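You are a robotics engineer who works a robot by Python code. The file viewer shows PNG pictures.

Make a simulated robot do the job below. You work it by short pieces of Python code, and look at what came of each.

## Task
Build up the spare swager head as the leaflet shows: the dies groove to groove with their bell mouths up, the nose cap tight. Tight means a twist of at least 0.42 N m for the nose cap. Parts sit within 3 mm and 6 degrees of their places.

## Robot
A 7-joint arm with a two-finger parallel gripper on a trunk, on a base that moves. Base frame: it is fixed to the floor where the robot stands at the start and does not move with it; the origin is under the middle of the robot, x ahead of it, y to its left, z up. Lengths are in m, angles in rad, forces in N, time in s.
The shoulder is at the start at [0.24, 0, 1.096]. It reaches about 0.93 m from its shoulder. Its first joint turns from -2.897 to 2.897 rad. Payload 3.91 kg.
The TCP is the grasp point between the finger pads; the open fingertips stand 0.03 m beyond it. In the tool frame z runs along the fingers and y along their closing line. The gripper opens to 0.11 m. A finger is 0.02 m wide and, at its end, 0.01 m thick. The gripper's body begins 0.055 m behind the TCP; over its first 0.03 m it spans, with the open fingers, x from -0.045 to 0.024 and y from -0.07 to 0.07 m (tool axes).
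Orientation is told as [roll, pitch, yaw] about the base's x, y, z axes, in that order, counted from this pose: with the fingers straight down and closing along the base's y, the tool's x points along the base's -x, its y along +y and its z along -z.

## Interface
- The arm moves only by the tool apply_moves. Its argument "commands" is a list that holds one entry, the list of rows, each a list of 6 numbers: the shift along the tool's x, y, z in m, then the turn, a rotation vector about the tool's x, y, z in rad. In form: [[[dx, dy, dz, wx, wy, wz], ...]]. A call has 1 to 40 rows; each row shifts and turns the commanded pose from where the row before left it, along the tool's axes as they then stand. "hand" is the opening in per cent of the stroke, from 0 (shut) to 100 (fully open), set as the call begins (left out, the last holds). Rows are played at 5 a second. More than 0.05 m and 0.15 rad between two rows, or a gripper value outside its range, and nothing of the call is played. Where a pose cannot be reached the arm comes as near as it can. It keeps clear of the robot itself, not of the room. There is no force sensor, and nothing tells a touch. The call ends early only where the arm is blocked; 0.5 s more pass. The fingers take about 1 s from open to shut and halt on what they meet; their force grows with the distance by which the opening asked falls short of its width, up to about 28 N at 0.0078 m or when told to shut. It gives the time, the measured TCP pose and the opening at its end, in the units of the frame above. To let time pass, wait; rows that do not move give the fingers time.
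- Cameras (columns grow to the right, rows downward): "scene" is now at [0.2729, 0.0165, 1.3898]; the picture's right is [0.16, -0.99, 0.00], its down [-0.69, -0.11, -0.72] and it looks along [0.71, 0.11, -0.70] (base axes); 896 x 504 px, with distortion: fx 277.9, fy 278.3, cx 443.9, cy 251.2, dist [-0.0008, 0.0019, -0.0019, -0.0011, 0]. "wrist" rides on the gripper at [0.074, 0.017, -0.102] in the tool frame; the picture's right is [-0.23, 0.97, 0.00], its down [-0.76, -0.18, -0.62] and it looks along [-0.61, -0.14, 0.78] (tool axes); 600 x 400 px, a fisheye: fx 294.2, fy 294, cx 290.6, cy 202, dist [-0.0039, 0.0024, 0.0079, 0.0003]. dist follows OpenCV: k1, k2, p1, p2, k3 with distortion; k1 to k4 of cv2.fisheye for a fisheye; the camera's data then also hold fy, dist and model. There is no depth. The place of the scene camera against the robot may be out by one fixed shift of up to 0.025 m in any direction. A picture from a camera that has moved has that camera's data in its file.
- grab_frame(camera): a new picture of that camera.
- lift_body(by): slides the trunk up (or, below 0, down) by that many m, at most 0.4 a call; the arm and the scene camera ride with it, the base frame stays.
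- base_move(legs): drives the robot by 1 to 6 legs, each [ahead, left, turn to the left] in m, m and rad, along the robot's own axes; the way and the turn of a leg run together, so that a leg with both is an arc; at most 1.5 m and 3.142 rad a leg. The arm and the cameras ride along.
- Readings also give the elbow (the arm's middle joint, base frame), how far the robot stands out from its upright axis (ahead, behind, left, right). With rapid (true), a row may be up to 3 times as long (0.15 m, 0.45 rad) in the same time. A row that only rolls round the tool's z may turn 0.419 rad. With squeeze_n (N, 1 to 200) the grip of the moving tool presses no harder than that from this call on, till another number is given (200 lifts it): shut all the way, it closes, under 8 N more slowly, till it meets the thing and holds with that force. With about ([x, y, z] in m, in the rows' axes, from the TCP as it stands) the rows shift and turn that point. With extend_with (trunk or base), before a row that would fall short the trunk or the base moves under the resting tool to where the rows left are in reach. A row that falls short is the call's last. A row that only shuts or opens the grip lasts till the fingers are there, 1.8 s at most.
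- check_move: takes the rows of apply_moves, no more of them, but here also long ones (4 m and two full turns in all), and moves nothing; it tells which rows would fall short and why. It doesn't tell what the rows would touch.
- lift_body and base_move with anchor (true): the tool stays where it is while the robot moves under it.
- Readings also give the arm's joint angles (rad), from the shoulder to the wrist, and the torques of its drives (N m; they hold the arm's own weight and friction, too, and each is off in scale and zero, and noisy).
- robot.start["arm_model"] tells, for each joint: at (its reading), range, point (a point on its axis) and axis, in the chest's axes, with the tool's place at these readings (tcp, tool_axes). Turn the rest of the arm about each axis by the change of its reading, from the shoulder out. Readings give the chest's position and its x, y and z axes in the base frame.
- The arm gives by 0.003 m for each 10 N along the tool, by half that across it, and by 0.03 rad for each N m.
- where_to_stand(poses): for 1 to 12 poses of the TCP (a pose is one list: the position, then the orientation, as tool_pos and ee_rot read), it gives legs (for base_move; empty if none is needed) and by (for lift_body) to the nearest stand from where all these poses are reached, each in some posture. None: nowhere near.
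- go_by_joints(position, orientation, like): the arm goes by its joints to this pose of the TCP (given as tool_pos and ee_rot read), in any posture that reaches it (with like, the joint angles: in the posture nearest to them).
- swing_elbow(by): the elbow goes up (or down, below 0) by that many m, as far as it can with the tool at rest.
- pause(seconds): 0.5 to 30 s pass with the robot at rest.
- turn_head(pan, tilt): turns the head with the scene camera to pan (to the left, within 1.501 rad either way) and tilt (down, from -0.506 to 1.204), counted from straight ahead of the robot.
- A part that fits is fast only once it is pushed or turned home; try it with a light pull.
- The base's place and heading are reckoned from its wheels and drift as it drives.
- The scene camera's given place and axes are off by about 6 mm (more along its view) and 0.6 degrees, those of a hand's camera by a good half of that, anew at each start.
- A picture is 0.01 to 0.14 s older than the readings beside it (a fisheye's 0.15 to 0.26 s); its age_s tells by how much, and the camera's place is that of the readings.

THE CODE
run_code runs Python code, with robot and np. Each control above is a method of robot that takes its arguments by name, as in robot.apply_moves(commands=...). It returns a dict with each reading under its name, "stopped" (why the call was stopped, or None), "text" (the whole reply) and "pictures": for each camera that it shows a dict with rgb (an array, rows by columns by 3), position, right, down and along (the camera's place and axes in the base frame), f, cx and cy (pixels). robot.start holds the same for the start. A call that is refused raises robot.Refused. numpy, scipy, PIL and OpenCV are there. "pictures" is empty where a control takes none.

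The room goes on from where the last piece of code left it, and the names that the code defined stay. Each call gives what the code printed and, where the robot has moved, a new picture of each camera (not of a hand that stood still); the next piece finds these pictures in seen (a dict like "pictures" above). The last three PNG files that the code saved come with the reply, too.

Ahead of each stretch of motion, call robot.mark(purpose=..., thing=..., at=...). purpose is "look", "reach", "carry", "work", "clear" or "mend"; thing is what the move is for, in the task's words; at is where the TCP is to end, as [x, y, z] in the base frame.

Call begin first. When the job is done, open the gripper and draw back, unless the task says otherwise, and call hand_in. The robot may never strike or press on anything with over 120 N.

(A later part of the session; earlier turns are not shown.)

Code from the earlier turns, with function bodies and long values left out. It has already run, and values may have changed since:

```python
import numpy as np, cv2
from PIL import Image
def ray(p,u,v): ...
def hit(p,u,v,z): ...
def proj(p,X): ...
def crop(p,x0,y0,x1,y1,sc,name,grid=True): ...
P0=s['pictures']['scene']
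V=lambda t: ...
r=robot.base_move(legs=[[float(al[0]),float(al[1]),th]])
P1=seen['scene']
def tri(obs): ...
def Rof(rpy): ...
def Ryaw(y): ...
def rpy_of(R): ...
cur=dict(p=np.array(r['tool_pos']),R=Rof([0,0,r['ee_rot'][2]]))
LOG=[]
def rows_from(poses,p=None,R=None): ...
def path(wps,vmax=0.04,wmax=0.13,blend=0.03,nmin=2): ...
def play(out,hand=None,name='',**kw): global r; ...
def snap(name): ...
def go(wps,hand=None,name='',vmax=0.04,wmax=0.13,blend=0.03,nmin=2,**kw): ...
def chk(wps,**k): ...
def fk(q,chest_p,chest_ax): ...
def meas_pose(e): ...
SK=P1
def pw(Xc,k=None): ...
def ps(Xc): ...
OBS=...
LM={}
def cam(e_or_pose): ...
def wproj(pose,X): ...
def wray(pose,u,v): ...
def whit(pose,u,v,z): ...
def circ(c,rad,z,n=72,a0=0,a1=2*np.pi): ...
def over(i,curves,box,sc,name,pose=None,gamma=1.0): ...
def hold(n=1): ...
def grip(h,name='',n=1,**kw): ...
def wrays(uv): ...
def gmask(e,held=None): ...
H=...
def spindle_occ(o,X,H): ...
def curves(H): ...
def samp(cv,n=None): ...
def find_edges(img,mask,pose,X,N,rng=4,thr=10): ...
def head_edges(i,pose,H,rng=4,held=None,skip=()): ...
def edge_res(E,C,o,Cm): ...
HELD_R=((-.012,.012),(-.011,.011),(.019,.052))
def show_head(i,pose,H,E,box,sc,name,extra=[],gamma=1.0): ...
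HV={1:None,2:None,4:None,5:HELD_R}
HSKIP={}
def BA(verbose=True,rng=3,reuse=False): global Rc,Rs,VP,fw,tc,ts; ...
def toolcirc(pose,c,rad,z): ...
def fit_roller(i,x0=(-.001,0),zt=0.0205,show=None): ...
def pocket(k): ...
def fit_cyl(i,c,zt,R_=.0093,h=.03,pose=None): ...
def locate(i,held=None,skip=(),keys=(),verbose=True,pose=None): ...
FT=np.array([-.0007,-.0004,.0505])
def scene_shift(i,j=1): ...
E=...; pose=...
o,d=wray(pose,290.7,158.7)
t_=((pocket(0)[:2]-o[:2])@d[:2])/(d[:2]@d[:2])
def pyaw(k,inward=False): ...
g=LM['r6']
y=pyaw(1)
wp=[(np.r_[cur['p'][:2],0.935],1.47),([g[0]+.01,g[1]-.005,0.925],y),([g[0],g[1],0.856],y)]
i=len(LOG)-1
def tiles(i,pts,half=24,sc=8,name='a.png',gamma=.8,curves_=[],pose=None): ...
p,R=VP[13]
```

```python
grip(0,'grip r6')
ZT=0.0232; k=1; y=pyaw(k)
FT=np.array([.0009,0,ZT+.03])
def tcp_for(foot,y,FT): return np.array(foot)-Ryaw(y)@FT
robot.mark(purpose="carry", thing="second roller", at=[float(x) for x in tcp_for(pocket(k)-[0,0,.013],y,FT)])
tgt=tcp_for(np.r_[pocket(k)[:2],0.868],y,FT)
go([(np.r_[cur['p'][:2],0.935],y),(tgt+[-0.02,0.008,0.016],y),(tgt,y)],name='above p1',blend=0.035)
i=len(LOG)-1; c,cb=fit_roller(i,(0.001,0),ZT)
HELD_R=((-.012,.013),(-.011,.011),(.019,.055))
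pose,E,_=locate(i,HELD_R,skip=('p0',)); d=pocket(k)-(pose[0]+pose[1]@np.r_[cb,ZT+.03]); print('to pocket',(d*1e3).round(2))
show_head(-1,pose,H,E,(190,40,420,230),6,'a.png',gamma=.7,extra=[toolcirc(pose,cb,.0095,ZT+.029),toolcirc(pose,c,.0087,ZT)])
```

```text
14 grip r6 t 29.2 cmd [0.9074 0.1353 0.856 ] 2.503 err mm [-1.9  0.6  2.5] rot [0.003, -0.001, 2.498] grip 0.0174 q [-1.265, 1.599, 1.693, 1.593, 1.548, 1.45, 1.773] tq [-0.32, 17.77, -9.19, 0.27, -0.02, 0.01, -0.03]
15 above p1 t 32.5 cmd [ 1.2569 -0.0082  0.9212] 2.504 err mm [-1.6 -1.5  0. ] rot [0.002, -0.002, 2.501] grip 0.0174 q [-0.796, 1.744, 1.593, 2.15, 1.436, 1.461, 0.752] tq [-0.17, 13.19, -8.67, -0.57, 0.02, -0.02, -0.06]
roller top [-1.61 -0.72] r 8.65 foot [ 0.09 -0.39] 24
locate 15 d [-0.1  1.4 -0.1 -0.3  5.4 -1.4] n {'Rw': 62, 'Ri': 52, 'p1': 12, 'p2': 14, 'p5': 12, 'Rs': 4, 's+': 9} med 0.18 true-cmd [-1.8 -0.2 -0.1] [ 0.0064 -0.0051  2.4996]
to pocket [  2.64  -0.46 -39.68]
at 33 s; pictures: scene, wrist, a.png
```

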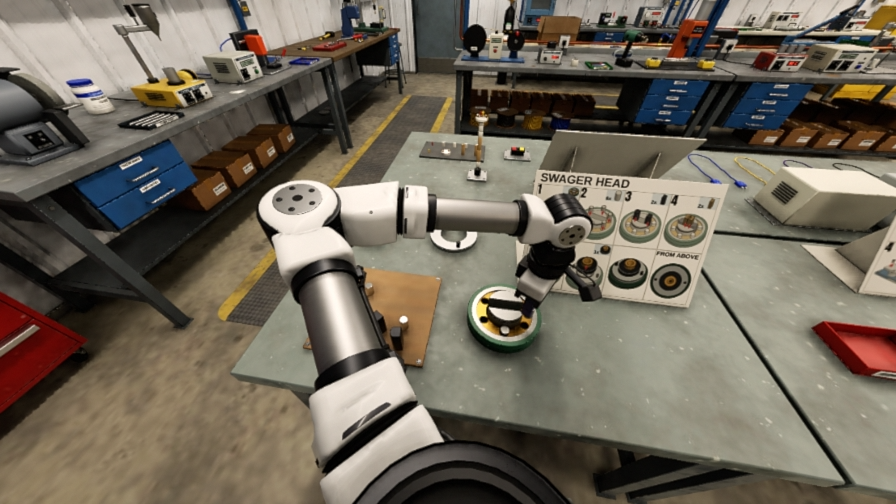

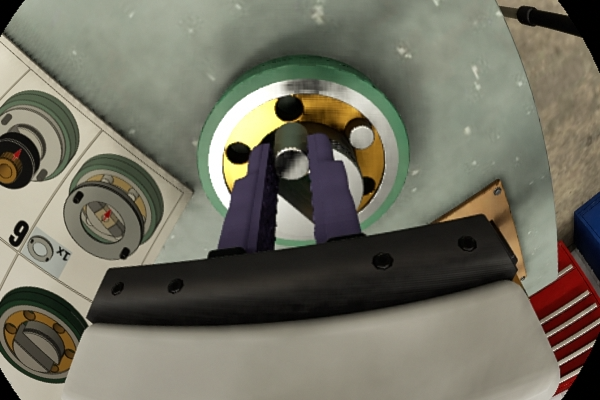

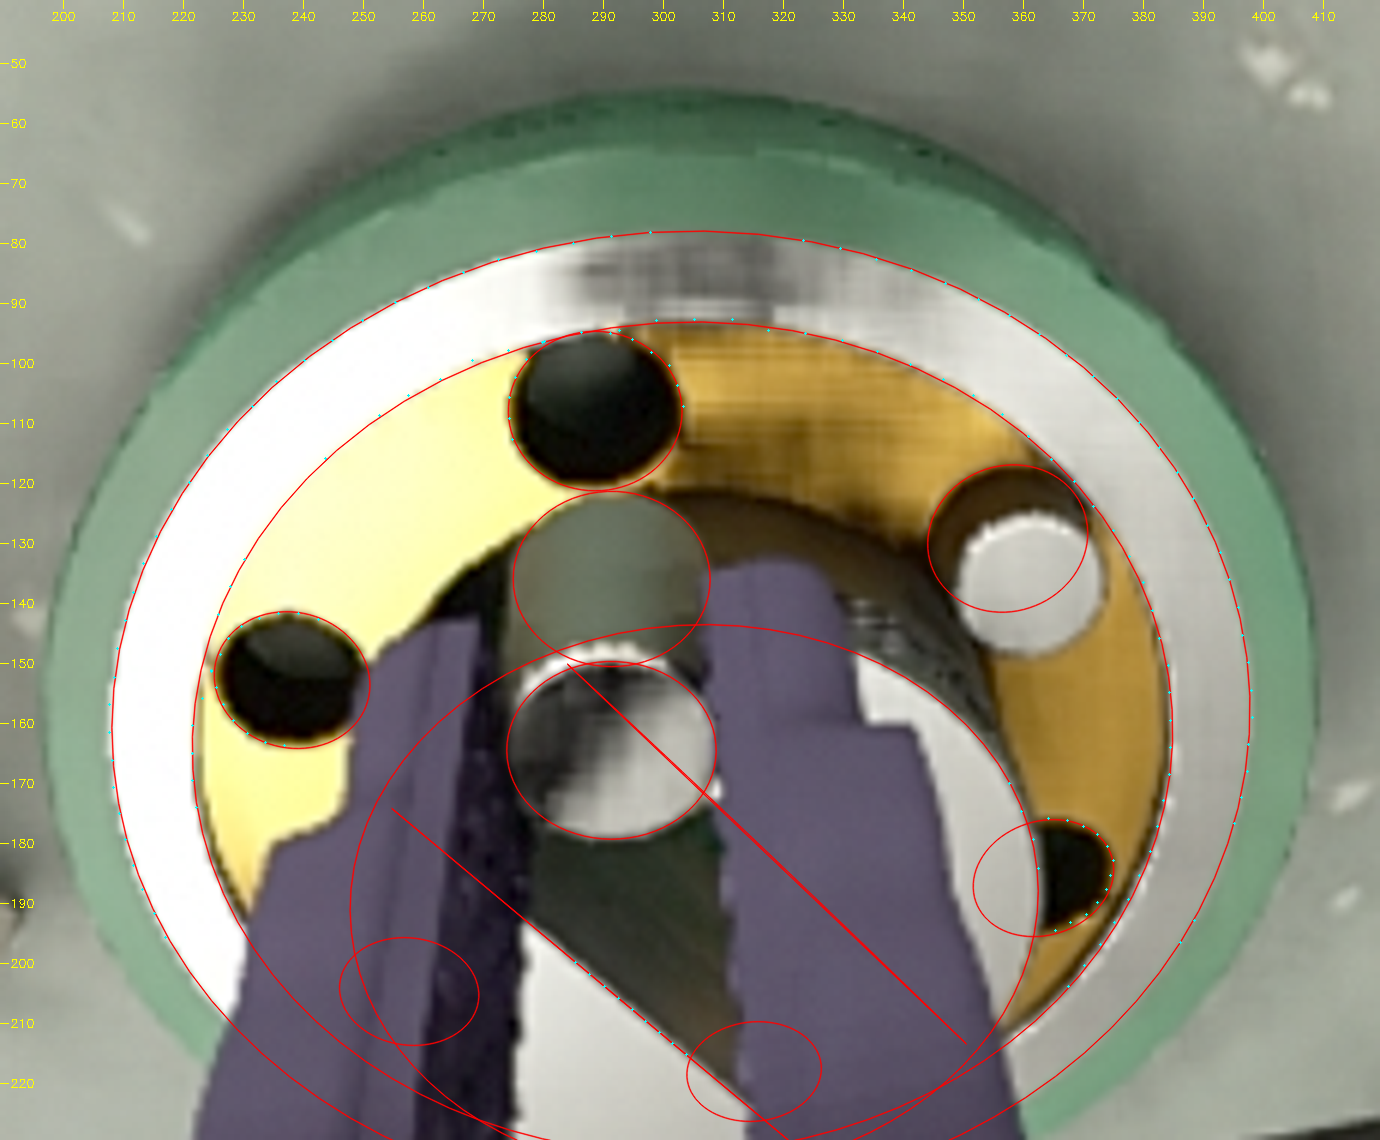

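```python
import time
HV[15]=HELD_R; HSKIP[15]=('p0',); VP[15]=pose
for v in (7,8,10): HV.pop(v,None)
t0=time.time(); BA(True,2); print(time.time()-t0)
pose,E,dk=locate(15,HELD_R,skip=('p0',),keys=('ph','sa'))
d=pocket(k)-(pose[0]+pose[1]@np.r_[cb,ZT+.03]); print('to pocket',(d*1e3).round(2))
pose=VP[15]; d=pocket(k)-(pose[0]+pose[1]@np.r_[cb,ZT+.03]); print('to pocket',(d*1e3).round(2))
crop(LOG[15]['w'],0,70,200,400,4,'a.png',False)
```

```text
0 rms 0.12 {}
1 rms 0.2 {}
1 edges 341 0.12 dpose [-1.3 -3.1  0.1 -0.6  0.1 -1.8]
2 rms 0.19 {}
2 edges 114 0.19 dpose [ 0.6  0.1  1.5 -0.2 -2.   0.2]
5 rms 0.12 {}
5 edges 160 0.16 dpose [-0.4 -0.3 -1.1 -0.1 -0.3  0.8]
6 edges 132 0.12 dpose [ 1.4  0.5  0.1  0.2 -0.2  0.2]
11 edges 109 0.12 dpose [-0.1 -0.4 -0.5 -0.4 -0.3  0.6]
13 rms 0.3 {}
15 edges 164 0.19 dpose [-0.1  1.  -0.4 -0.2  1.5 -1. ]
scene 0.17
hand-eye [ 0.1 -0.9 -0.1  4.7 -4.  -9. ] sd [0.4 0.3 0.8 1.3 1.5 1.9] scene [  3.4  -5.6 -13.7   1.9  -5.7   4.3] fw 0.0097 -0.0
{'cx': (1.2155, 0.4), 'cy': (0.0224, 0.5), 'zt': (0.8319, 0.9), 'Rw': (0.0749, 0.2), 'Ri': (0.0642, 0.1), 'zc': (0.8276, 0.9), 'Rp': (0.0528, 0.1), 'rp': (0.01, 0.1), 'ph': (-1.6846, 2.3), 'Rs': (0.0404, 0.1), 'zs': (0.86, 0.9), 'sw': (0.0134, 0.1), 'sa': (-0.1177, 4.6)}
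fl [0.8026 0.1652 0.805 ] [1.5 1.5 1.9]
nl [ 0.7774 -0.0654  0.805 ] [1.1 1.1 1.9]
nr [ 1.0276 -0.0938  0.805 ] [0.9 0.9 1.9]
r1 [ 0.9851 -0.0123  0.8352] [0.6 0.5 1. ]
r2 [0.973  0.0988 0.8352] [0.6 0.6 1. ]
r3 [0.8827 0.0818 0.8352] [0.7 0.6 1. ]
r4 [0.8238 0.112  0.8352] [0.8 0.7 1. ]
r5 [0.8096 0.0394 0.8352] [0.8 0.7 1. ]
r6 [0.9066 0.1351 0.8352] [0.7 0.7 1. ]
2.5780887603759766
locate 15 d [ 0.   1.  -0.5 -0.3  3.5 -0.   2.3  2.2] n {'Rw': 61, 'Ri': 52, 'p1': 12, 'p2': 14, 'p5': 12, 'Rs': 4, 's+': 9} med 0.17 true-cmd [-1.6 -0.6 -0.5] [ 0.0052 -0.0036  2.5009]
to pocket [  2.66  -0.39 -39.96]
to pocket [  2.73  -0.31 -40.12]
at 33 s; pictures: a.png
```

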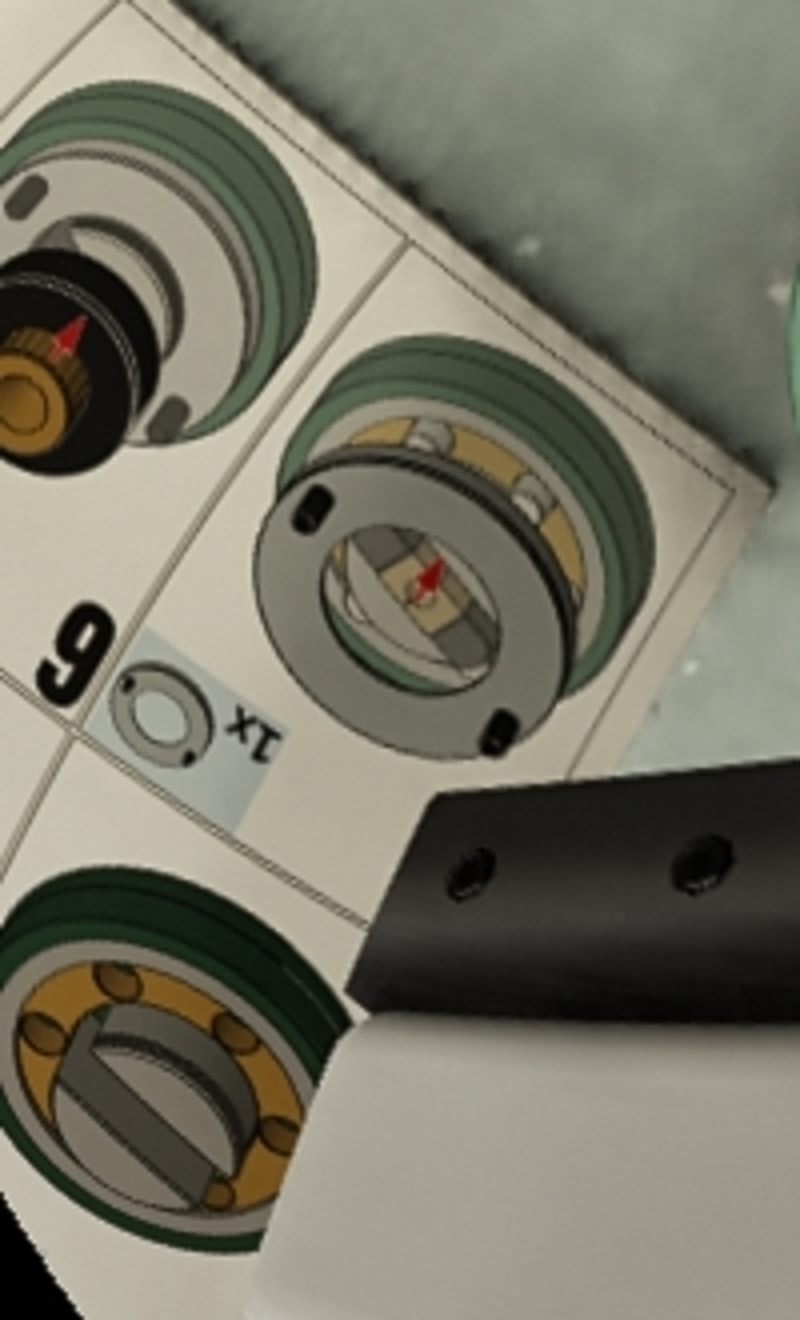

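```python
FT=np.r_[cb+[.0002,.0001],ZT+.03]
def aim(k,skip,show=True):
    global pose,E
    i=len(LOG)-1; pose,E,_=locate(i,HELD_R,skip=skip); d=pocket(k)-(pose[0]+pose[1]@FT); print('to pocket',(d*1e3).round(2))
    if show: show_head(-1,pose,H,E,(220,90,370,220),7,'a.png',gamma=.6)
    return d
d=pocket(k)-(pose[0]+pose[1]@FT)
go([(cur['p']+[d[0]-.0005,d[1]+.0003,-.01],y),(cur['p']+d+[-.0005,.0003,.005],y)],name='over p1',vmax=0.02,blend=.008)
d=aim(1,('p0',))
```

```text
16 over p1 t 33.6 cmd [ 1.259  -0.008   0.8861] 2.504 err mm [ 0.7 -0.7  1.8] rot [0.004, 0.001, 2.499] grip 0.0174 q [-0.777, 1.703, 1.67, 2.149, 1.51, 1.417, 0.738] tq [-0.13, 13.7, -8.51, -0.52, 0.03, -0.04, -0.08]
locate 16 d [-0.7  0.4  2.1 -0.2  2.7 -0.8] n {'Rw': 49, 'Ri': 45, 'p2': 7, 'p5': 9, 'Rs': 6, 's+': 2, 's-': 3} med 0.15 true-cmd [-0.7 -1.1  3.2] [ 5.5000e-03 -7.0000e-04  2.4984e+00]
to pocket [-0.67  0.28 -8.53]
at 34 s; pictures: scene, wrist, a.png
```

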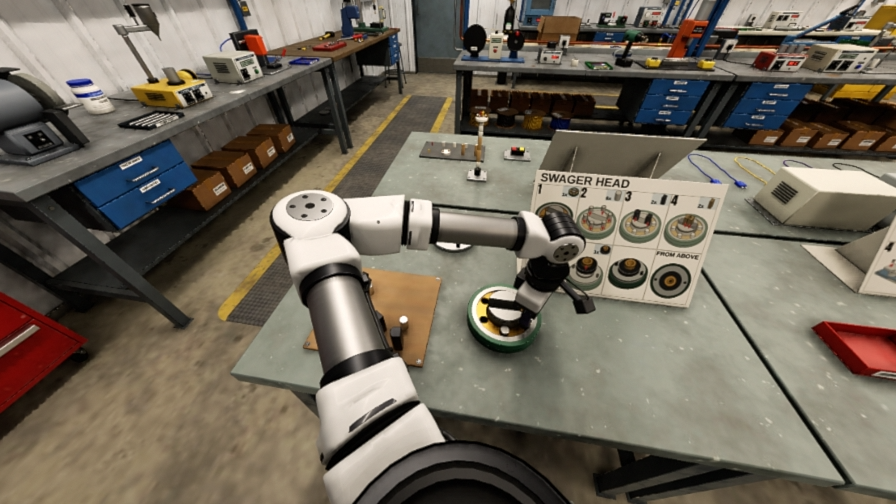

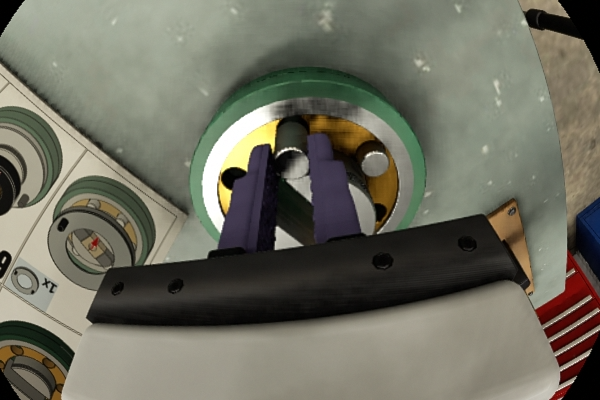

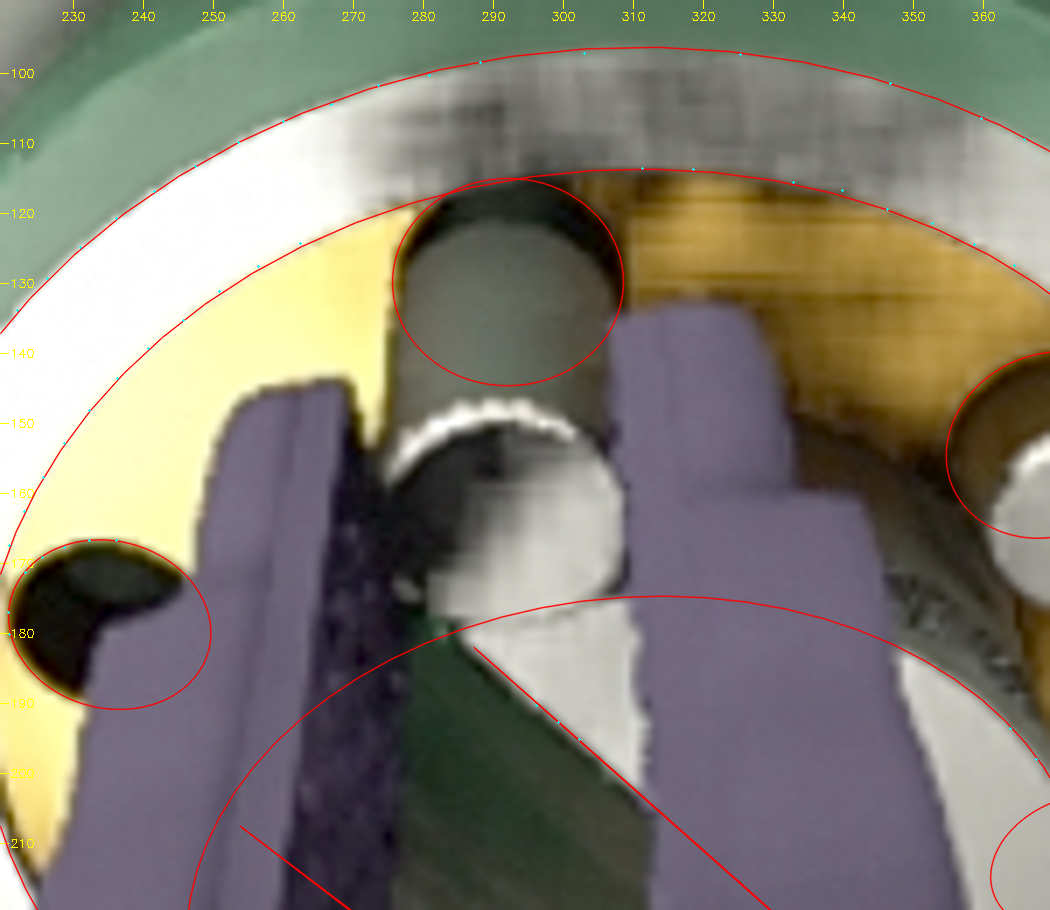

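```python
go([(cur['p']+[d[0],d[1],-.004],y),(cur['p']+d+[0,0,-.004],y)],name='enter p1',vmax=0.006,blend=.002)
d=aim(1,('p0',))
```

```text
17 enter p1 t 35.0 cmd [ 1.2584 -0.0077  0.8736] 2.504 err mm [-1.7 -0.1  0.5] rot [0.004, 0.001, 2.499] grip 0.0174 q [-0.775, 1.689, 1.7, 2.145, 1.539, 1.401, 0.74] tq [-0.03, 14.03, -8.46, -0.21, -0.01, -0.03, -0.1]
locate 17 d [ 0.7  0.1 -0.7 -1.   1.2 -0.5] n {'Rw': 32, 'Ri': 39, 'p2': 7, 'p5': 4, 'Rs': 5, 's-': 6} med 0.16 true-cmd [-1.1 -0.5 -0.2] [ 5.2000e-03 -1.0000e-04  2.4984e+00]
to pocket [ 0.37 -0.62  7.43]
at 35 s; pictures: scene, wrist, a.png
```

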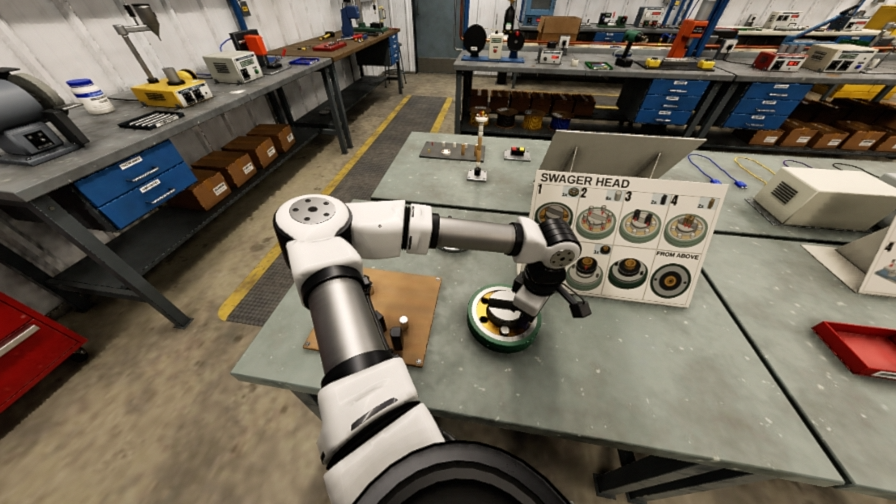

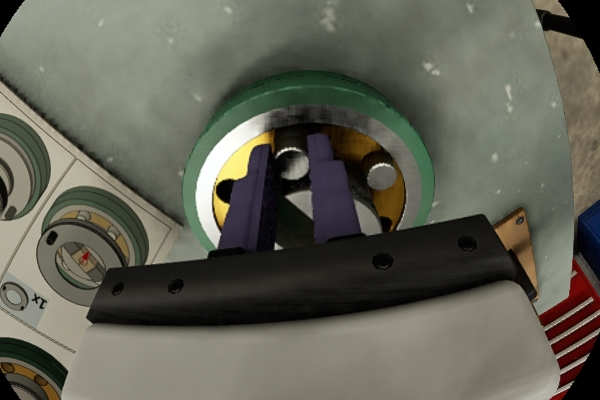

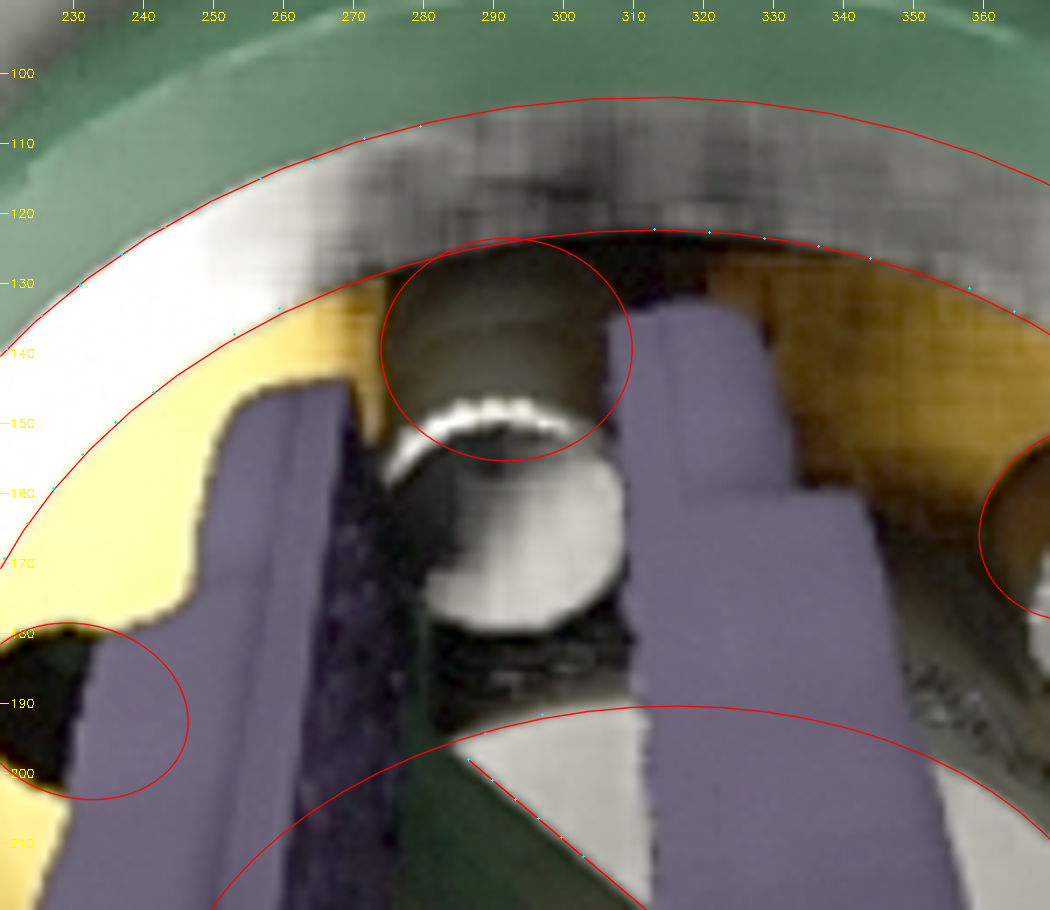

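```python
def ecc(a,b,box):
    x0,y0,x1,y1=box; a=cv2.cvtColor(a,cv2.COLOR_RGB2GRAY)[y0:y1,x0:x1]; b=cv2.cvtColor(b,cv2.COLOR_RGB2GRAY)[y0:y1,x0:x1]
    return cv2.findTransformECC(a,b,np.eye(2,3,dtype=np.float32),cv2.MOTION_TRANSLATION)[1][:,2].round(2)
g2=robot.grab_frame(camera='wrist')
print(g2['text']); w2=g2['pictures']['wrist']
print(LOG[-1]['w']['age_s'],seen['wrist']['age_s'],w2['age_s'], LOG[-1]['w']['position'],w2['position'])
for b in [(180,60,440,120),(20,150,170,260),(360,130,440,210)]: print(ecc(LOG[-1]['w']['rgb'],w2['rgb'],b),ecc(LOG[-1]['w']['rgb'],seen['wrist']['rgb'],b),ecc(r['pictures']['wrist']['rgb'],w2['rgb'],b) if r['pictures'] else None)
```

```text
taken
0.194 0.194 0.194 [ 1.3052 -0.0667  0.9766] [ 1.3052 -0.0667  0.9766]
[0.01 0.01] [0.01 0.01] None
[ 0. -0.] [ 0. -0.] None
[0.   0.01] [-0. -0.] None
at 35 s; pictures: none, as the robot has not moved
```

```python
def sray(u,v): return ts,ray(dict(SK,right=Rs[:,0],down=Rs[:,1],along=Rs[:,2]),u,v)
def shit(u,v,z):
    o,d=sray(u,v); return o+d*(z-o[2])/d[2]
print('leaflet bl',shit(519,286,.80),'br',shit(690,306,.80),'tl',tri([(P1,537,168),(P0,423,103)]), 'tr',tri([(P1,731,182),(P0,455,77)]))
def release_and_next(name,rk,ynext,thing,zrel=0.868):
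    go([(np.r_[cur['p'][:2],zrel],cur['yaw'])],name='down',vmax=0.01)
    assert abs(r['tool_pos'][2]-cur['p'][2])<0.003
    robot.mark(purpose="clear", thing=name, at=[float(cur['p'][0]),float(cur['p'][1]),0.93])
    grip(30,'open')
    if rk is None: return
    g=LM[rk]
    wp=[(np.r_[cur['p'][:2],0.94],cur['yaw']),([g[0]+.01,g[1]-.003,0.93],ynext),([g[0],g[1],0.857],ynext)]
    c_=chk(wp,blend=.035); assert c_.startswith('every'),c_
    robot.mark(purpose="reach", thing=thing, at=[float(g[0]),float(g[1]),0.857])
    go(wp,name='at '+rk,blend=0.035)
    over(-1,[circ(LM[k],.009,LM[k][2]) for k in ['r1','r3','r4','r5']],(150,0,600,260),3,'a.png')
release_and_next('second roller','r3',pyaw(2),'third roller')
```

```text
leaflet bl [1.27045925 0.12094981 0.8       ] br [1.68753676 0.07807751 0.8       ] tl (array([1.27375807, 0.246057  , 1.08986624]), [0.0037, 0.0037]) tr (array([1.65731684, 0.18828627, 1.0909729 ]), [0.001, 0.001])
18 down t 35.8 cmd [ 1.2584 -0.0077  0.868 ] 2.504 err mm [-2.1  0.2  1.3] rot [0.007, 0.001, 2.498] grip 0.0174 q [-0.771, 1.682, 1.71, 2.14, 1.546, 1.398, 0.74] tq [0.38, 13.81, -8.76, -1.05, 0.37, -0.46, 0.02]
19 open t 36.6 cmd [ 1.2584 -0.0077  0.868 ] 2.504 err mm [-2.   0.1  1.3] rot [-0.004, -0.001, 2.499] grip 0.0323 q [-0.778, 1.682, 1.71, 2.149, 1.555, 1.391, 0.737] tq [-0.72, 13.68, -8.38, 0.57, -0.06, -0.02, -0.1]
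20 at r3 t 40.1 cmd [0.8827 0.0818 0.857 ] 3.551 err mm [-2.1  0.6  0.6] rot [-0.001, 0.0, -2.735] grip 0.0323 q [-1.417, 1.646, 1.742, 1.752, 1.527, 1.389, 0.726] tq [-0.76, 16.95, -8.55, -0.76, 0.01, 0.0, 0.0]
at 40 s; pictures: scene, wrist, a.png
```

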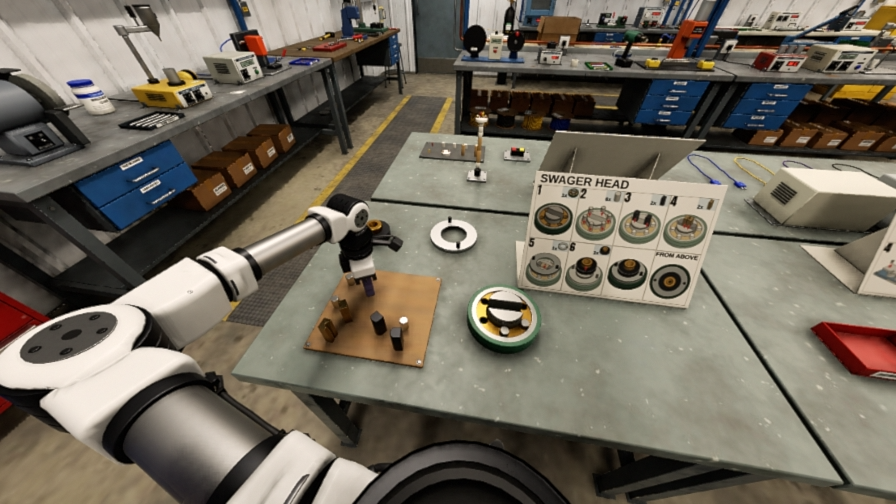

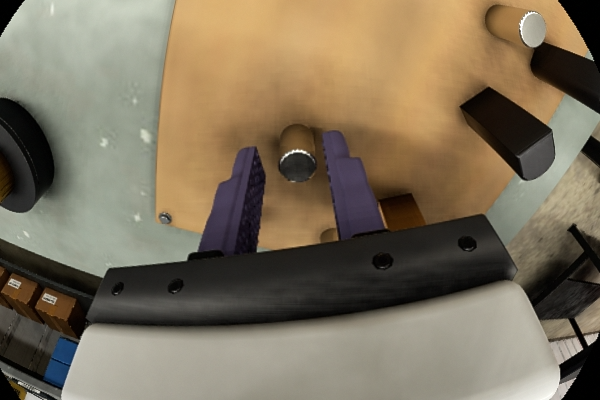

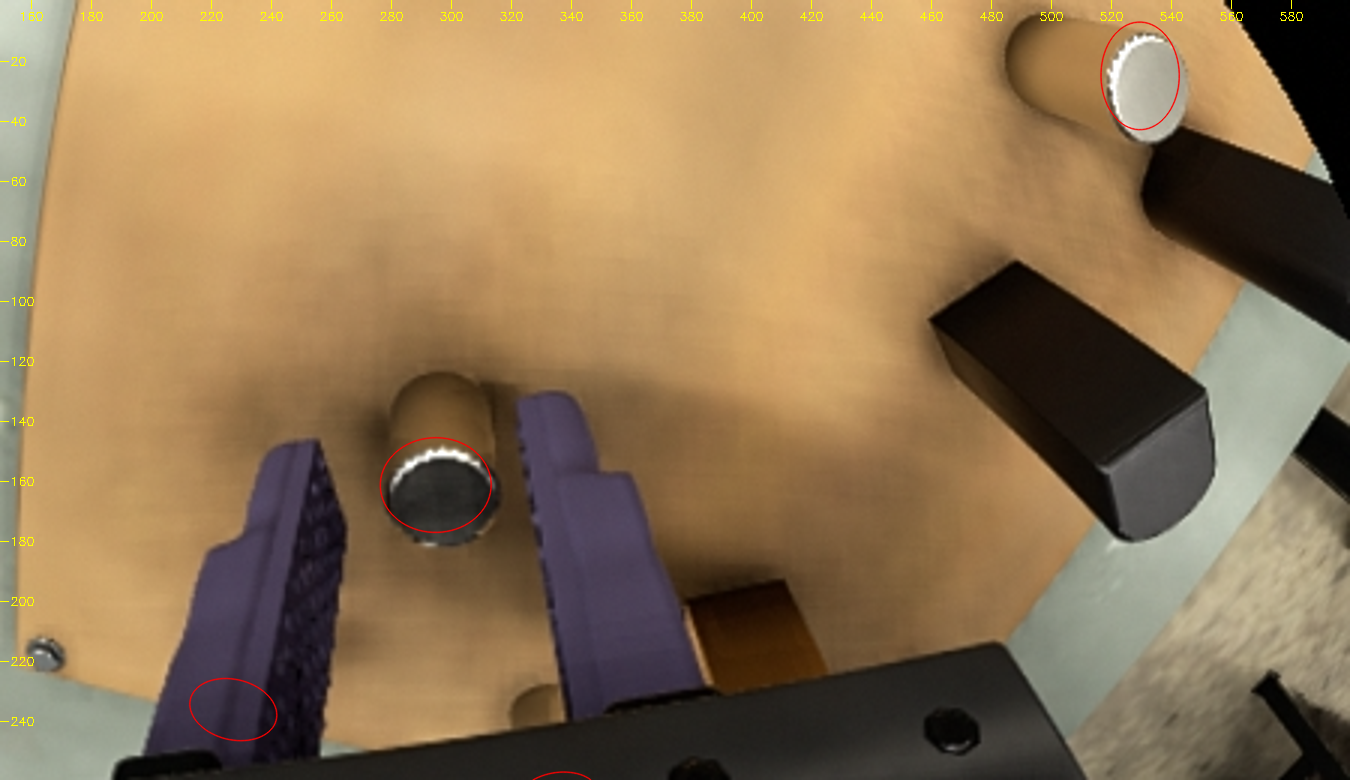

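```python
OBS[20]=dict(r3=(297.3,165.2),r1=(532.5,29.3),fl=(165,218))
HV[16]=HELD_R; HSKIP[16]=('p0',)
BA(False,4); BA(True,2)
p,R=VP[20]; print('r3 in tool',R.T@(LM['r3']-p))
for v in VP: print(v,((VP[v][0]-LOG[v]['p'])*1e3).round(1),((meas_pose(LOG[v])[0]-LOG[v]['p'])*1e3).round(1),rpy_of(VP[v][1]).round(4))
tiles(20,list(OBS[20].values()),curves_=[circ(LM[k],.0086,LM[k][2]) for k in OBS[20]],pose=VP[20])
crop(LOG[20]['s'],455,270,555,360,8,'b.png')
```

```text
0 rms 0.11 {}
1 rms 0.22 {}
1 edges 341 0.12 dpose [-1.5 -3.4  0.2 -1.  -0.1 -1.9]
2 rms 0.18 {}
2 edges 115 0.18 dpose [ 0.3 -0.1  1.6 -0.2 -2.1 -0.1]
5 rms 0.06 {}
5 edges 161 0.17 dpose [-0.3 -0.4 -1.2 -0.3  0.   0.8]
6 edges 136 0.14 dpose [ 1.5  0.3 -0.   0.1 -0.4  0.2]
11 edges 113 0.13 dpose [ 0.  -0.5 -0.6 -0.5 -0.5  0.6]
13 rms 0.29 {}
15 edges 161 0.18 dpose [-0.1  0.9 -0.5 -0.1  1.2 -0.8]
16 edges 120 0.16 dpose [-0.7  0.3  2.   0.   1.7 -0.4]
20 rms 0.05 {}
scene 0.17
hand-eye [  0.4  -1.1  -0.3   3.9  -4.7 -10. ] sd [0.3 0.3 0.8 1.1 1.4 1.7] scene [  3.4  -6.3 -13.1   2.1  -5.7   4.6] fw 0.0097 -0.0
{'cx': (1.2155, 0.4), 'cy': (0.0222, 0.4), 'zt': (0.8319, 0.9), 'Rw': (0.075, 0.1), 'Ri': (0.0643, 0.1), 'zc': (0.8276, 0.9), 'Rp': (0.0529, 0.1), 'rp': (0.01, 0.0), 'ph': (-1.6838, 2.1), 'Rs': (0.0404, 0.1), 'zs': (0.86, 0.9), 'sw': (0.0134, 0.1), 'sa': (-0.1167, 4.3)}
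fl [0.8021 0.165  0.8052] [1.1 1.  1.4]
nl [ 0.7772 -0.0659  0.8052] [1.  0.9 1.4]
nr [ 1.0275 -0.0941  0.8052] [0.8 0.8 1.4]
r1 [ 0.9849 -0.0128  0.8356] [0.5 0.4 1. ]
r2 [0.9728 0.0983 0.8356] [0.5 0.5 1. ]
r3 [0.8825 0.0813 0.8356] [0.6 0.5 1. ]
r4 [0.8236 0.1115 0.8356] [0.7 0.6 1. ]
r5 [0.8093 0.0389 0.8356] [0.7 0.6 1. ]
r6 [0.9063 0.1346 0.8356] [0.6 0.6 1. ]
r3 in tool [-0.00032329  0.00240105  0.01998322]
0 [-1.4  0.3  0.2] [-0.3  0.2  0.6] [1.2000e-03 1.0000e-03 1.4577e+00]
1 [-2.4 -2.4 -0.3] [-1.   1.  -0.5] [-1.000e-03  2.900e-03  1.564e+00]
2 [-1.  -0.8  1.9] [-1.4 -0.7  0.4] [-0.0047 -0.0035  1.4657]
5 [-1.9  0.5 -1.2] [-1.6  0.9 -0.1] [-8.0000e-04  1.5000e-03  1.4669e+00]
6 [-0.3  0.7 -0.1] [-1.8  0.4 -0. ] [-0.0022  0.002   1.4663]
11 [-0.9 -0.1  0.1] [-0.9  0.4  0.7] [-1.4000e-03 -5.0000e-04  1.4659e+00]
13 [-1.7  0.1  2.9] [-2.7  0.3  1.7] [ 3.3000e-03 -8.0000e-04  2.4997e+00]
15 [-1.8 -0.7 -0.5] [-1.7 -1.6  0.1] [ 3.8000e-03 -1.9000e-03  2.5001e+00]
16 [-0.7 -1.2  3.1] [ 0.  -1.5  1.1] [4.7000e-03 1.0000e-04 2.4988e+00]
20 [-0.9  1.8 -1.4] [-1.7  0.9 -0.6] [-3.0000e-04  4.0000e-04 -2.7344e+00]
at 40 s; pictures: t.png, a.png, b.png
```

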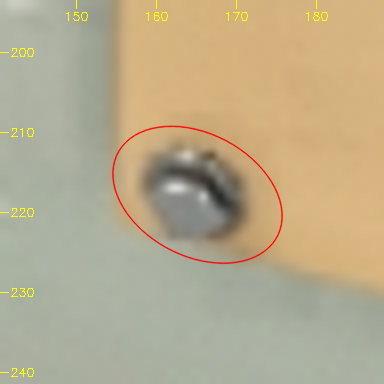

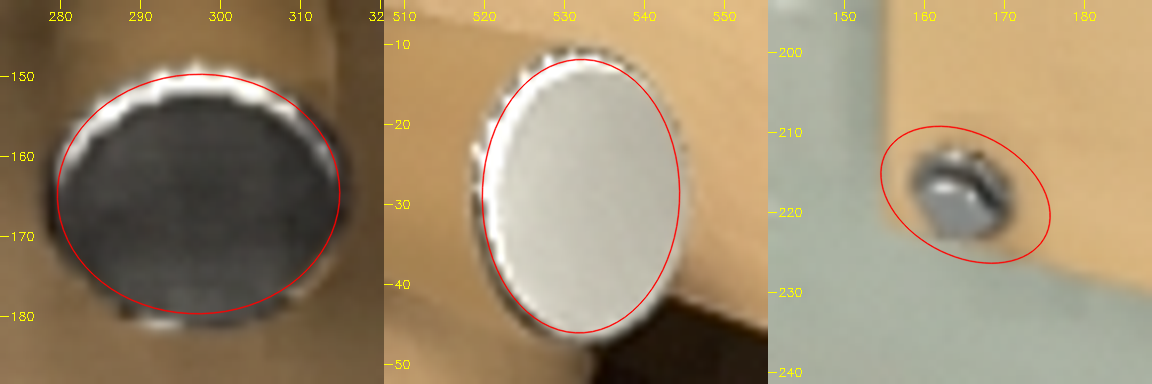

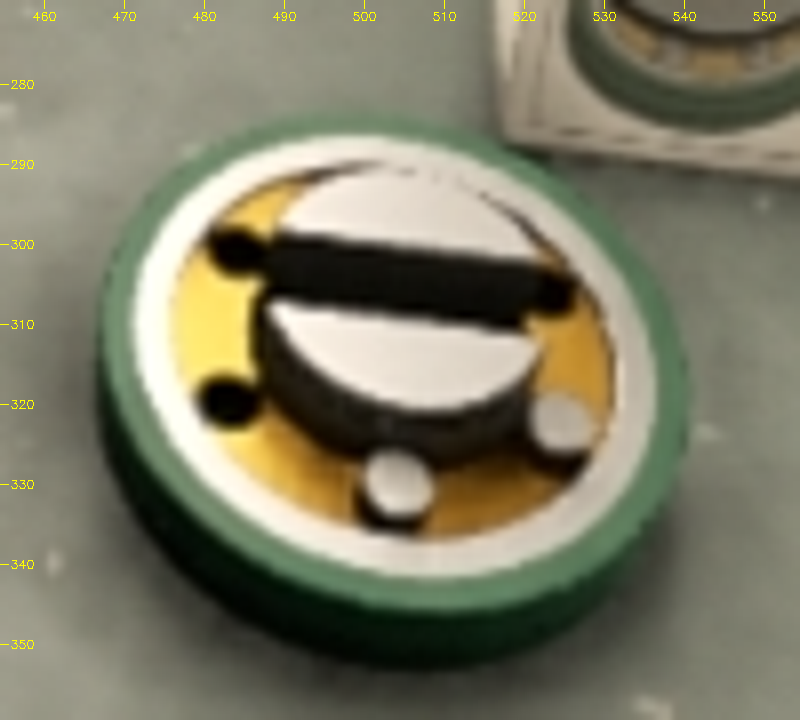

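```python
r=robot.pause(seconds=0.5); snap('pause')
for b in [(270,115,320,190),(450,80,560,190),(145,195,185,235)]: print(ecc(LOG[-2]['w']['rgb'],LOG[-1]['w']['rgb'],b))
```

```text
21 pause t 40.6 cmd [0.8827 0.0818 0.857 ] 3.551 err mm [-2.6  0.6  0.5] rot [-0.001, 0.0, -2.735] grip 0.0323 q [-1.417, 1.646, 1.742, 1.752, 1.527, 1.389, 0.726] tq [-0.22, 17.06, -8.96, 0.01, -0.07, 0.05, -0.06]
[-0.23 -0.1 ]
[0.28 0.14]
[ 0.12 -0.31]
at 41 s; pictures: scene, wrist
```

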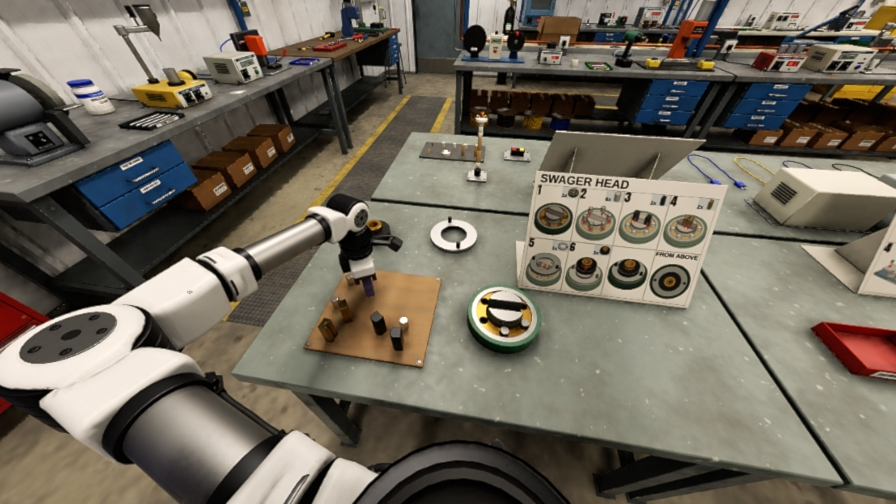

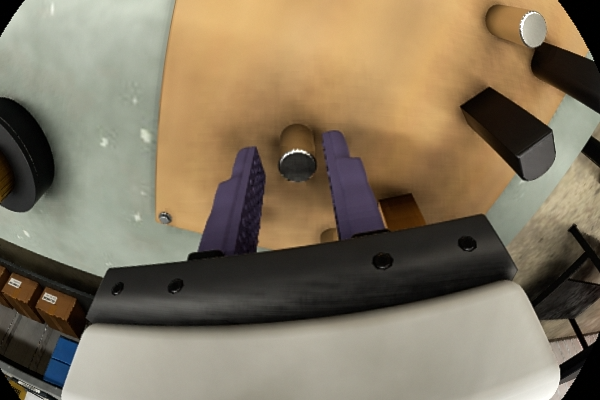

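```python
def held_z(i,c_guess,zt):
    return fit_roller(i,c_guess,zt)
def carry_roller(k,y,thing,ZT_,skip):
    global FT,ZT
    ZT=ZT_; FT=np.array([0,0,ZT+.03])
    robot.mark(purpose="carry", thing=thing, at=[float(x) for x in tcp_for(pocket(k)-[0,0,.013],y,FT)])
    tgt=tcp_for(np.r_[pocket(k)[:2],0.867],y,FT)+[.001,0,0]
    u=tgt[:2]-cur['p'][:2]; u/=np.linalg.norm(u)
    wp=[(np.r_[cur['p'][:2],0.945],cur['yaw']),(tgt+np.r_[-0.02*u,0.018],y),(tgt,y)]
    c_=chk(wp,blend=.035); assert c_.startswith('every'),c_
    go(wp,name='above p%d'%k,blend=0.035)
    i=len(LOG)-1; c,cb=fit_roller(i,(0,0),ZT); FT=np.r_[cb+[.0002,.0001],ZT+.03]
    d=aim(k,skip,False)
    show_head(-1,pose,H,E,(190,40,420,230),6,'a.png',gamma=.7,extra=[toolcirc(pose,cb,.0095,ZT+.029),toolcirc(pose,c,.0087,ZT)])
    return d
y=cur['yaw']
go([(cur['p']+cur['R']@np.array([0,0.0024,-0.001]),y)],name='centre')
grip(0,'grip r3')
d=carry_roller(2,y,'third roller',0.021,('p0','p1'))
```

```text
22 centre t 41.5 cmd [0.8837 0.0796 0.858 ] 3.551 err mm [-1.7 -0.2 -0.1] rot [-0.003, 0.0, -2.735] grip 0.0323 q [-1.426, 1.649, 1.738, 1.766, 1.525, 1.391, 0.719] tq [0.02, 16.46, -8.81, -0.05, -0.09, 0.06, 0.01]
23 grip r3 t 42.6 cmd [0.8837 0.0796 0.858 ] 3.551 err mm [-1.7 -0.2  0. ] rot [-0.003, 0.0, -2.735] grip 0.0179 q [-1.426, 1.649, 1.738, 1.766, 1.525, 1.391, 0.719] tq [-0.3, 16.64, -8.96, -0.46, -0.07, 0.04, -0.06]
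24 above p2 t 45.9 cmd [1.265  0.0434 0.918 ] 3.551 err mm [-1.9 -2.6  1.1] rot [-0.001, 0.0, -2.733] grip 0.0179 q [-0.733, 1.806, 1.656, 1.979, 1.386, 1.4, -0.173] tq [-0.93, 14.17, -8.99, -1.58, -0.08, -0.08, -0.05]
roller top [-0.37 -0.06] r 8.52 foot [ 0.88 -0.07] 33
locate 24 d [ 0.7  0.3 -1.4  0.3  0.4 -0.4] n {'Rw': 65, 'Ri': 51, 'p2': 10, 'p3': 10, 'Rs': 2, 's+': 6} med 0.2 true-cmd [-1.2 -1.7  0. ] [-8.0000e-04  3.0000e-04 -2.7337e+00]
to pocket [ -0.83   1.29 -39.4 ]
at 46 s; pictures: scene, wrist, a.png
```

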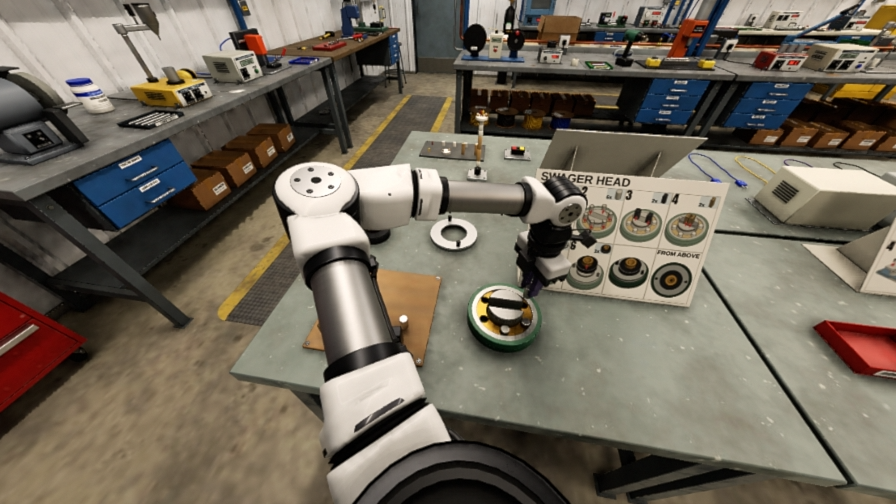

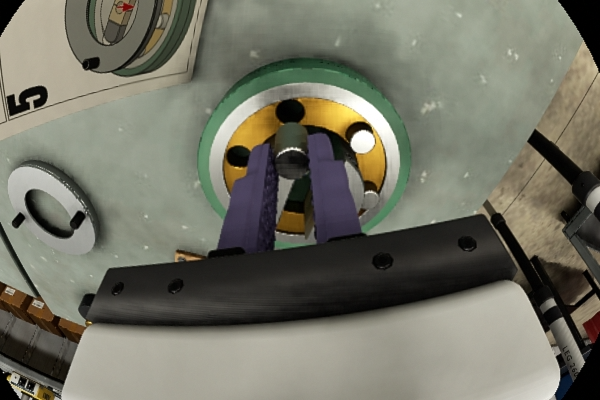

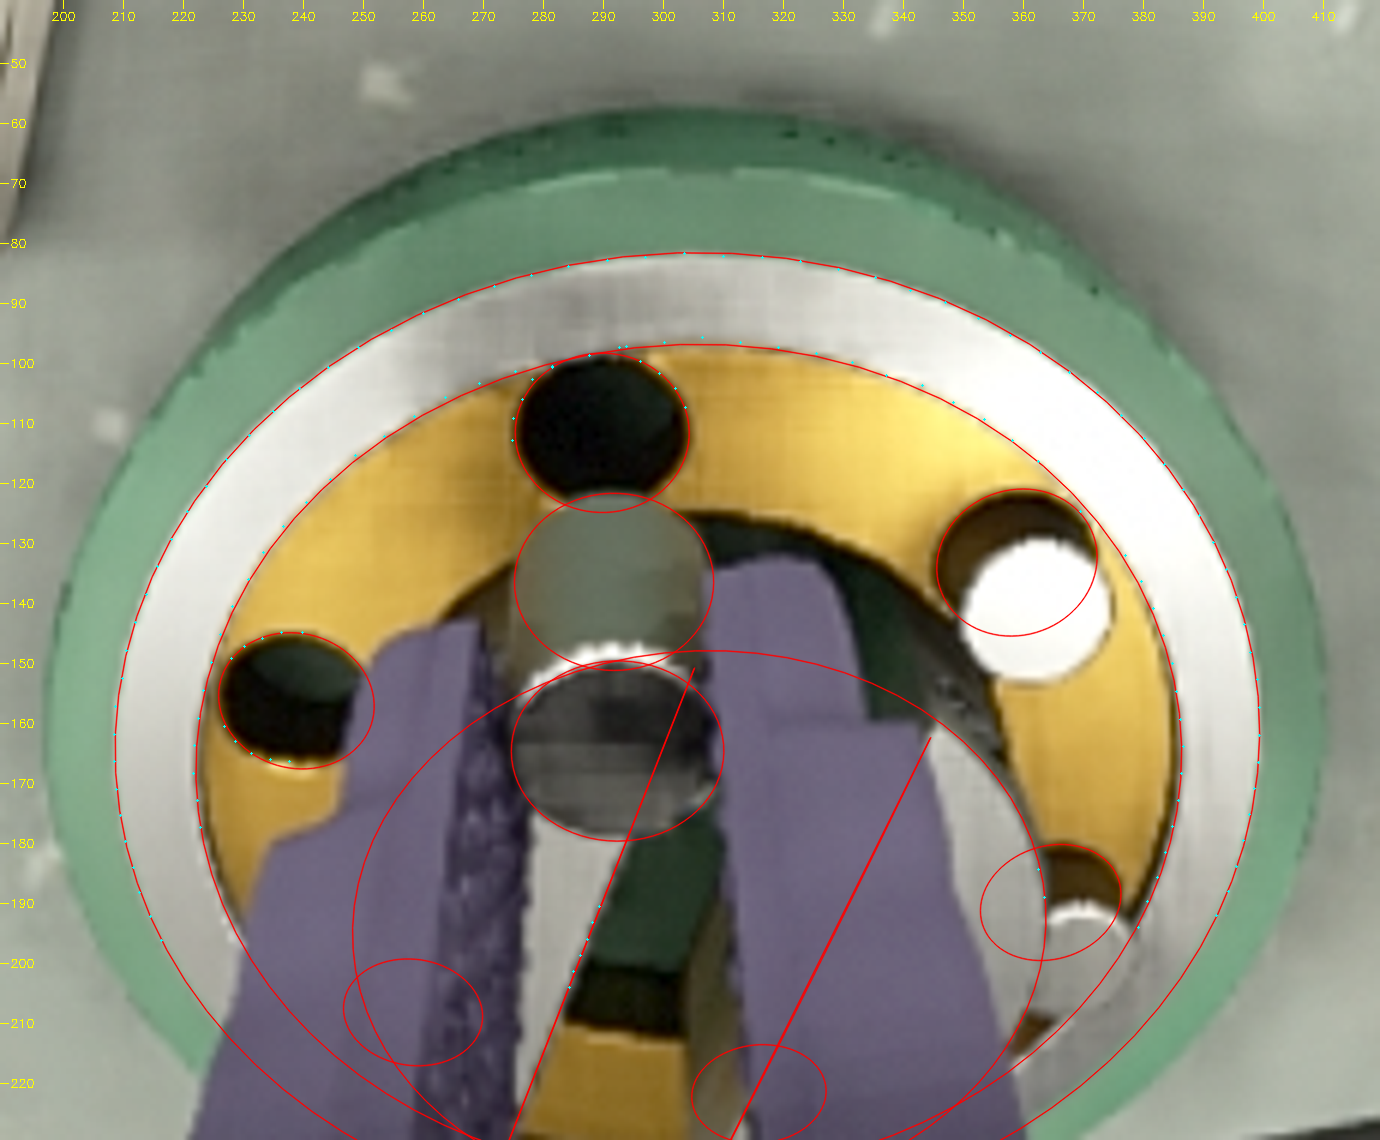

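```python
def track(i,j,pts,half=16):
    a=cv2.cvtColor(LOG[i]['w']['rgb'],cv2.COLOR_RGB2GRAY); b=cv2.cvtColor(LOG[j]['w']['rgb'],cv2.COLOR_RGB2GRAY)
    p0=np.array(list(pts.values()),np.float32)[:,None]; p1,st,_=cv2.calcOpticalFlowPyrLK(a,b,p0,None,winSize=(2*half+1,)*2,maxLevel=2)
    return {k:tuple(map(float,q[0])) for k,q in zip(pts,p1)}
OBS[22]=track(20,22,OBS[20]); print(OBS[22])
HV[24]=HELD_R; HSKIP[24]=('p0','p1'); VP[24]=pose
BA(False,2)
p,R=VP[22]; t_=R.T@(LM['r3']-p); print('r3 in tool',t_)
ZT=t_[2]; c,cb=fit_roller(24,(0,0),ZT); FT=np.r_[cb+[.0002,.0001],ZT+.03]; d=aim(2,('p0','p1'),False)
```

```text
{'r3': (292.2598571777344, 164.74351501464844), 'r1': (527.7785034179688, 28.668113708496094), 'fl': (163.06350708007812, 216.98239135742188)}
r3 in tool [-1.81610169e-05 -1.35306434e-05  2.09094343e-02]
roller top [-0.26 -0.04] r 8.53 foot [ 1.   -0.04] 33
locate 24 d [ 0.3  0.1 -1.2  0.2  0.4 -0.4] n {'Rw': 65, 'Ri': 51, 'p2': 10, 'p3': 11, 'Rs': 2, 's+': 6} med 0.18 true-cmd [-1.5 -1.9  0.3] [-7.0000e-04  2.0000e-04 -2.7337e+00]
to pocket [ -0.8    1.3  -39.22]
at 46 s; pictures: none, as the robot has not moved
```

```python
def insert_roller(k,skip,d):
    y=cur['yaw']
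    go([(cur['p']+[d[0],d[1],-.01],y),(cur['p']+d+[0,0,.0055],y)],name='over p%d'%k,vmax=0.02,blend=.008)
    d=aim(k,skip,False)
    if np.hypot(*d[:2])>0.0025: return d,False
    go([(cur['p']+[d[0],d[1],min(-.001,d[2]+.004)],y),(cur['p']+d+[0,0,-.0045],y)],name='enter p%d'%k,vmax=0.006,blend=.002)
    d=aim(k,skip)
    return d,d[2]>0.0035 and r['tool_pos'][2]-cur['p'][2]<0.0025
d,ok=insert_roller(2,('p0','p1'),d); print(ok)
```

```text
25 over p2 t 47.1 cmd [1.2642 0.0447 0.8843] 3.551 err mm [-1.4 -0.3  1.1] rot [-0.001, 0.0, -2.735] grip 0.0179 q [-0.719, 1.766, 1.721, 1.976, 1.449, 1.358, -0.178] tq [-0.66, 15.29, -9.17, -0.82, -0.01, -0.07, -0.07]
locate 25 d [ 0.4  0.5  1.4 -0.7  0.5 -0.1] n {'Rw': 59, 'Ri': 41, 'p3': 6, 'Rs': 6, 's+': 11} med 0.2 true-cmd [-0.7 -0.2  3.2] [-6.0000e-04 -3.0000e-04 -2.7358e+00]
to pocket [-0.78 -1.77 -8.42]
26 enter p2 t 48.5 cmd [1.2634 0.0429 0.8714] 3.551 err mm [-1.3 -0.4  1.5] rot [0.002, 0.004, -2.734] grip 0.0179 q [-0.719, 1.749, 1.745, 1.979, 1.473, 1.339, -0.183] tq [-1.1, 15.32, -8.05, -1.15, 0.21, 0.6, -0.15]
locate 26 d [ 0.9  0.5 -0.4 -0.4 -0.1  0.2] n {'Rw': 49, 'Ri': 37, 'p3': 4, 'Rs': 3, 's+': 6} med 0.2 true-cmd [-0.6  0.1  0.9] [ 2.0000e-03  4.3000e-03 -2.7345e+00]
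to pocket [-0.46 -0.19  6.84]
True
at 48 s; pictures: scene, wrist, a.png
```

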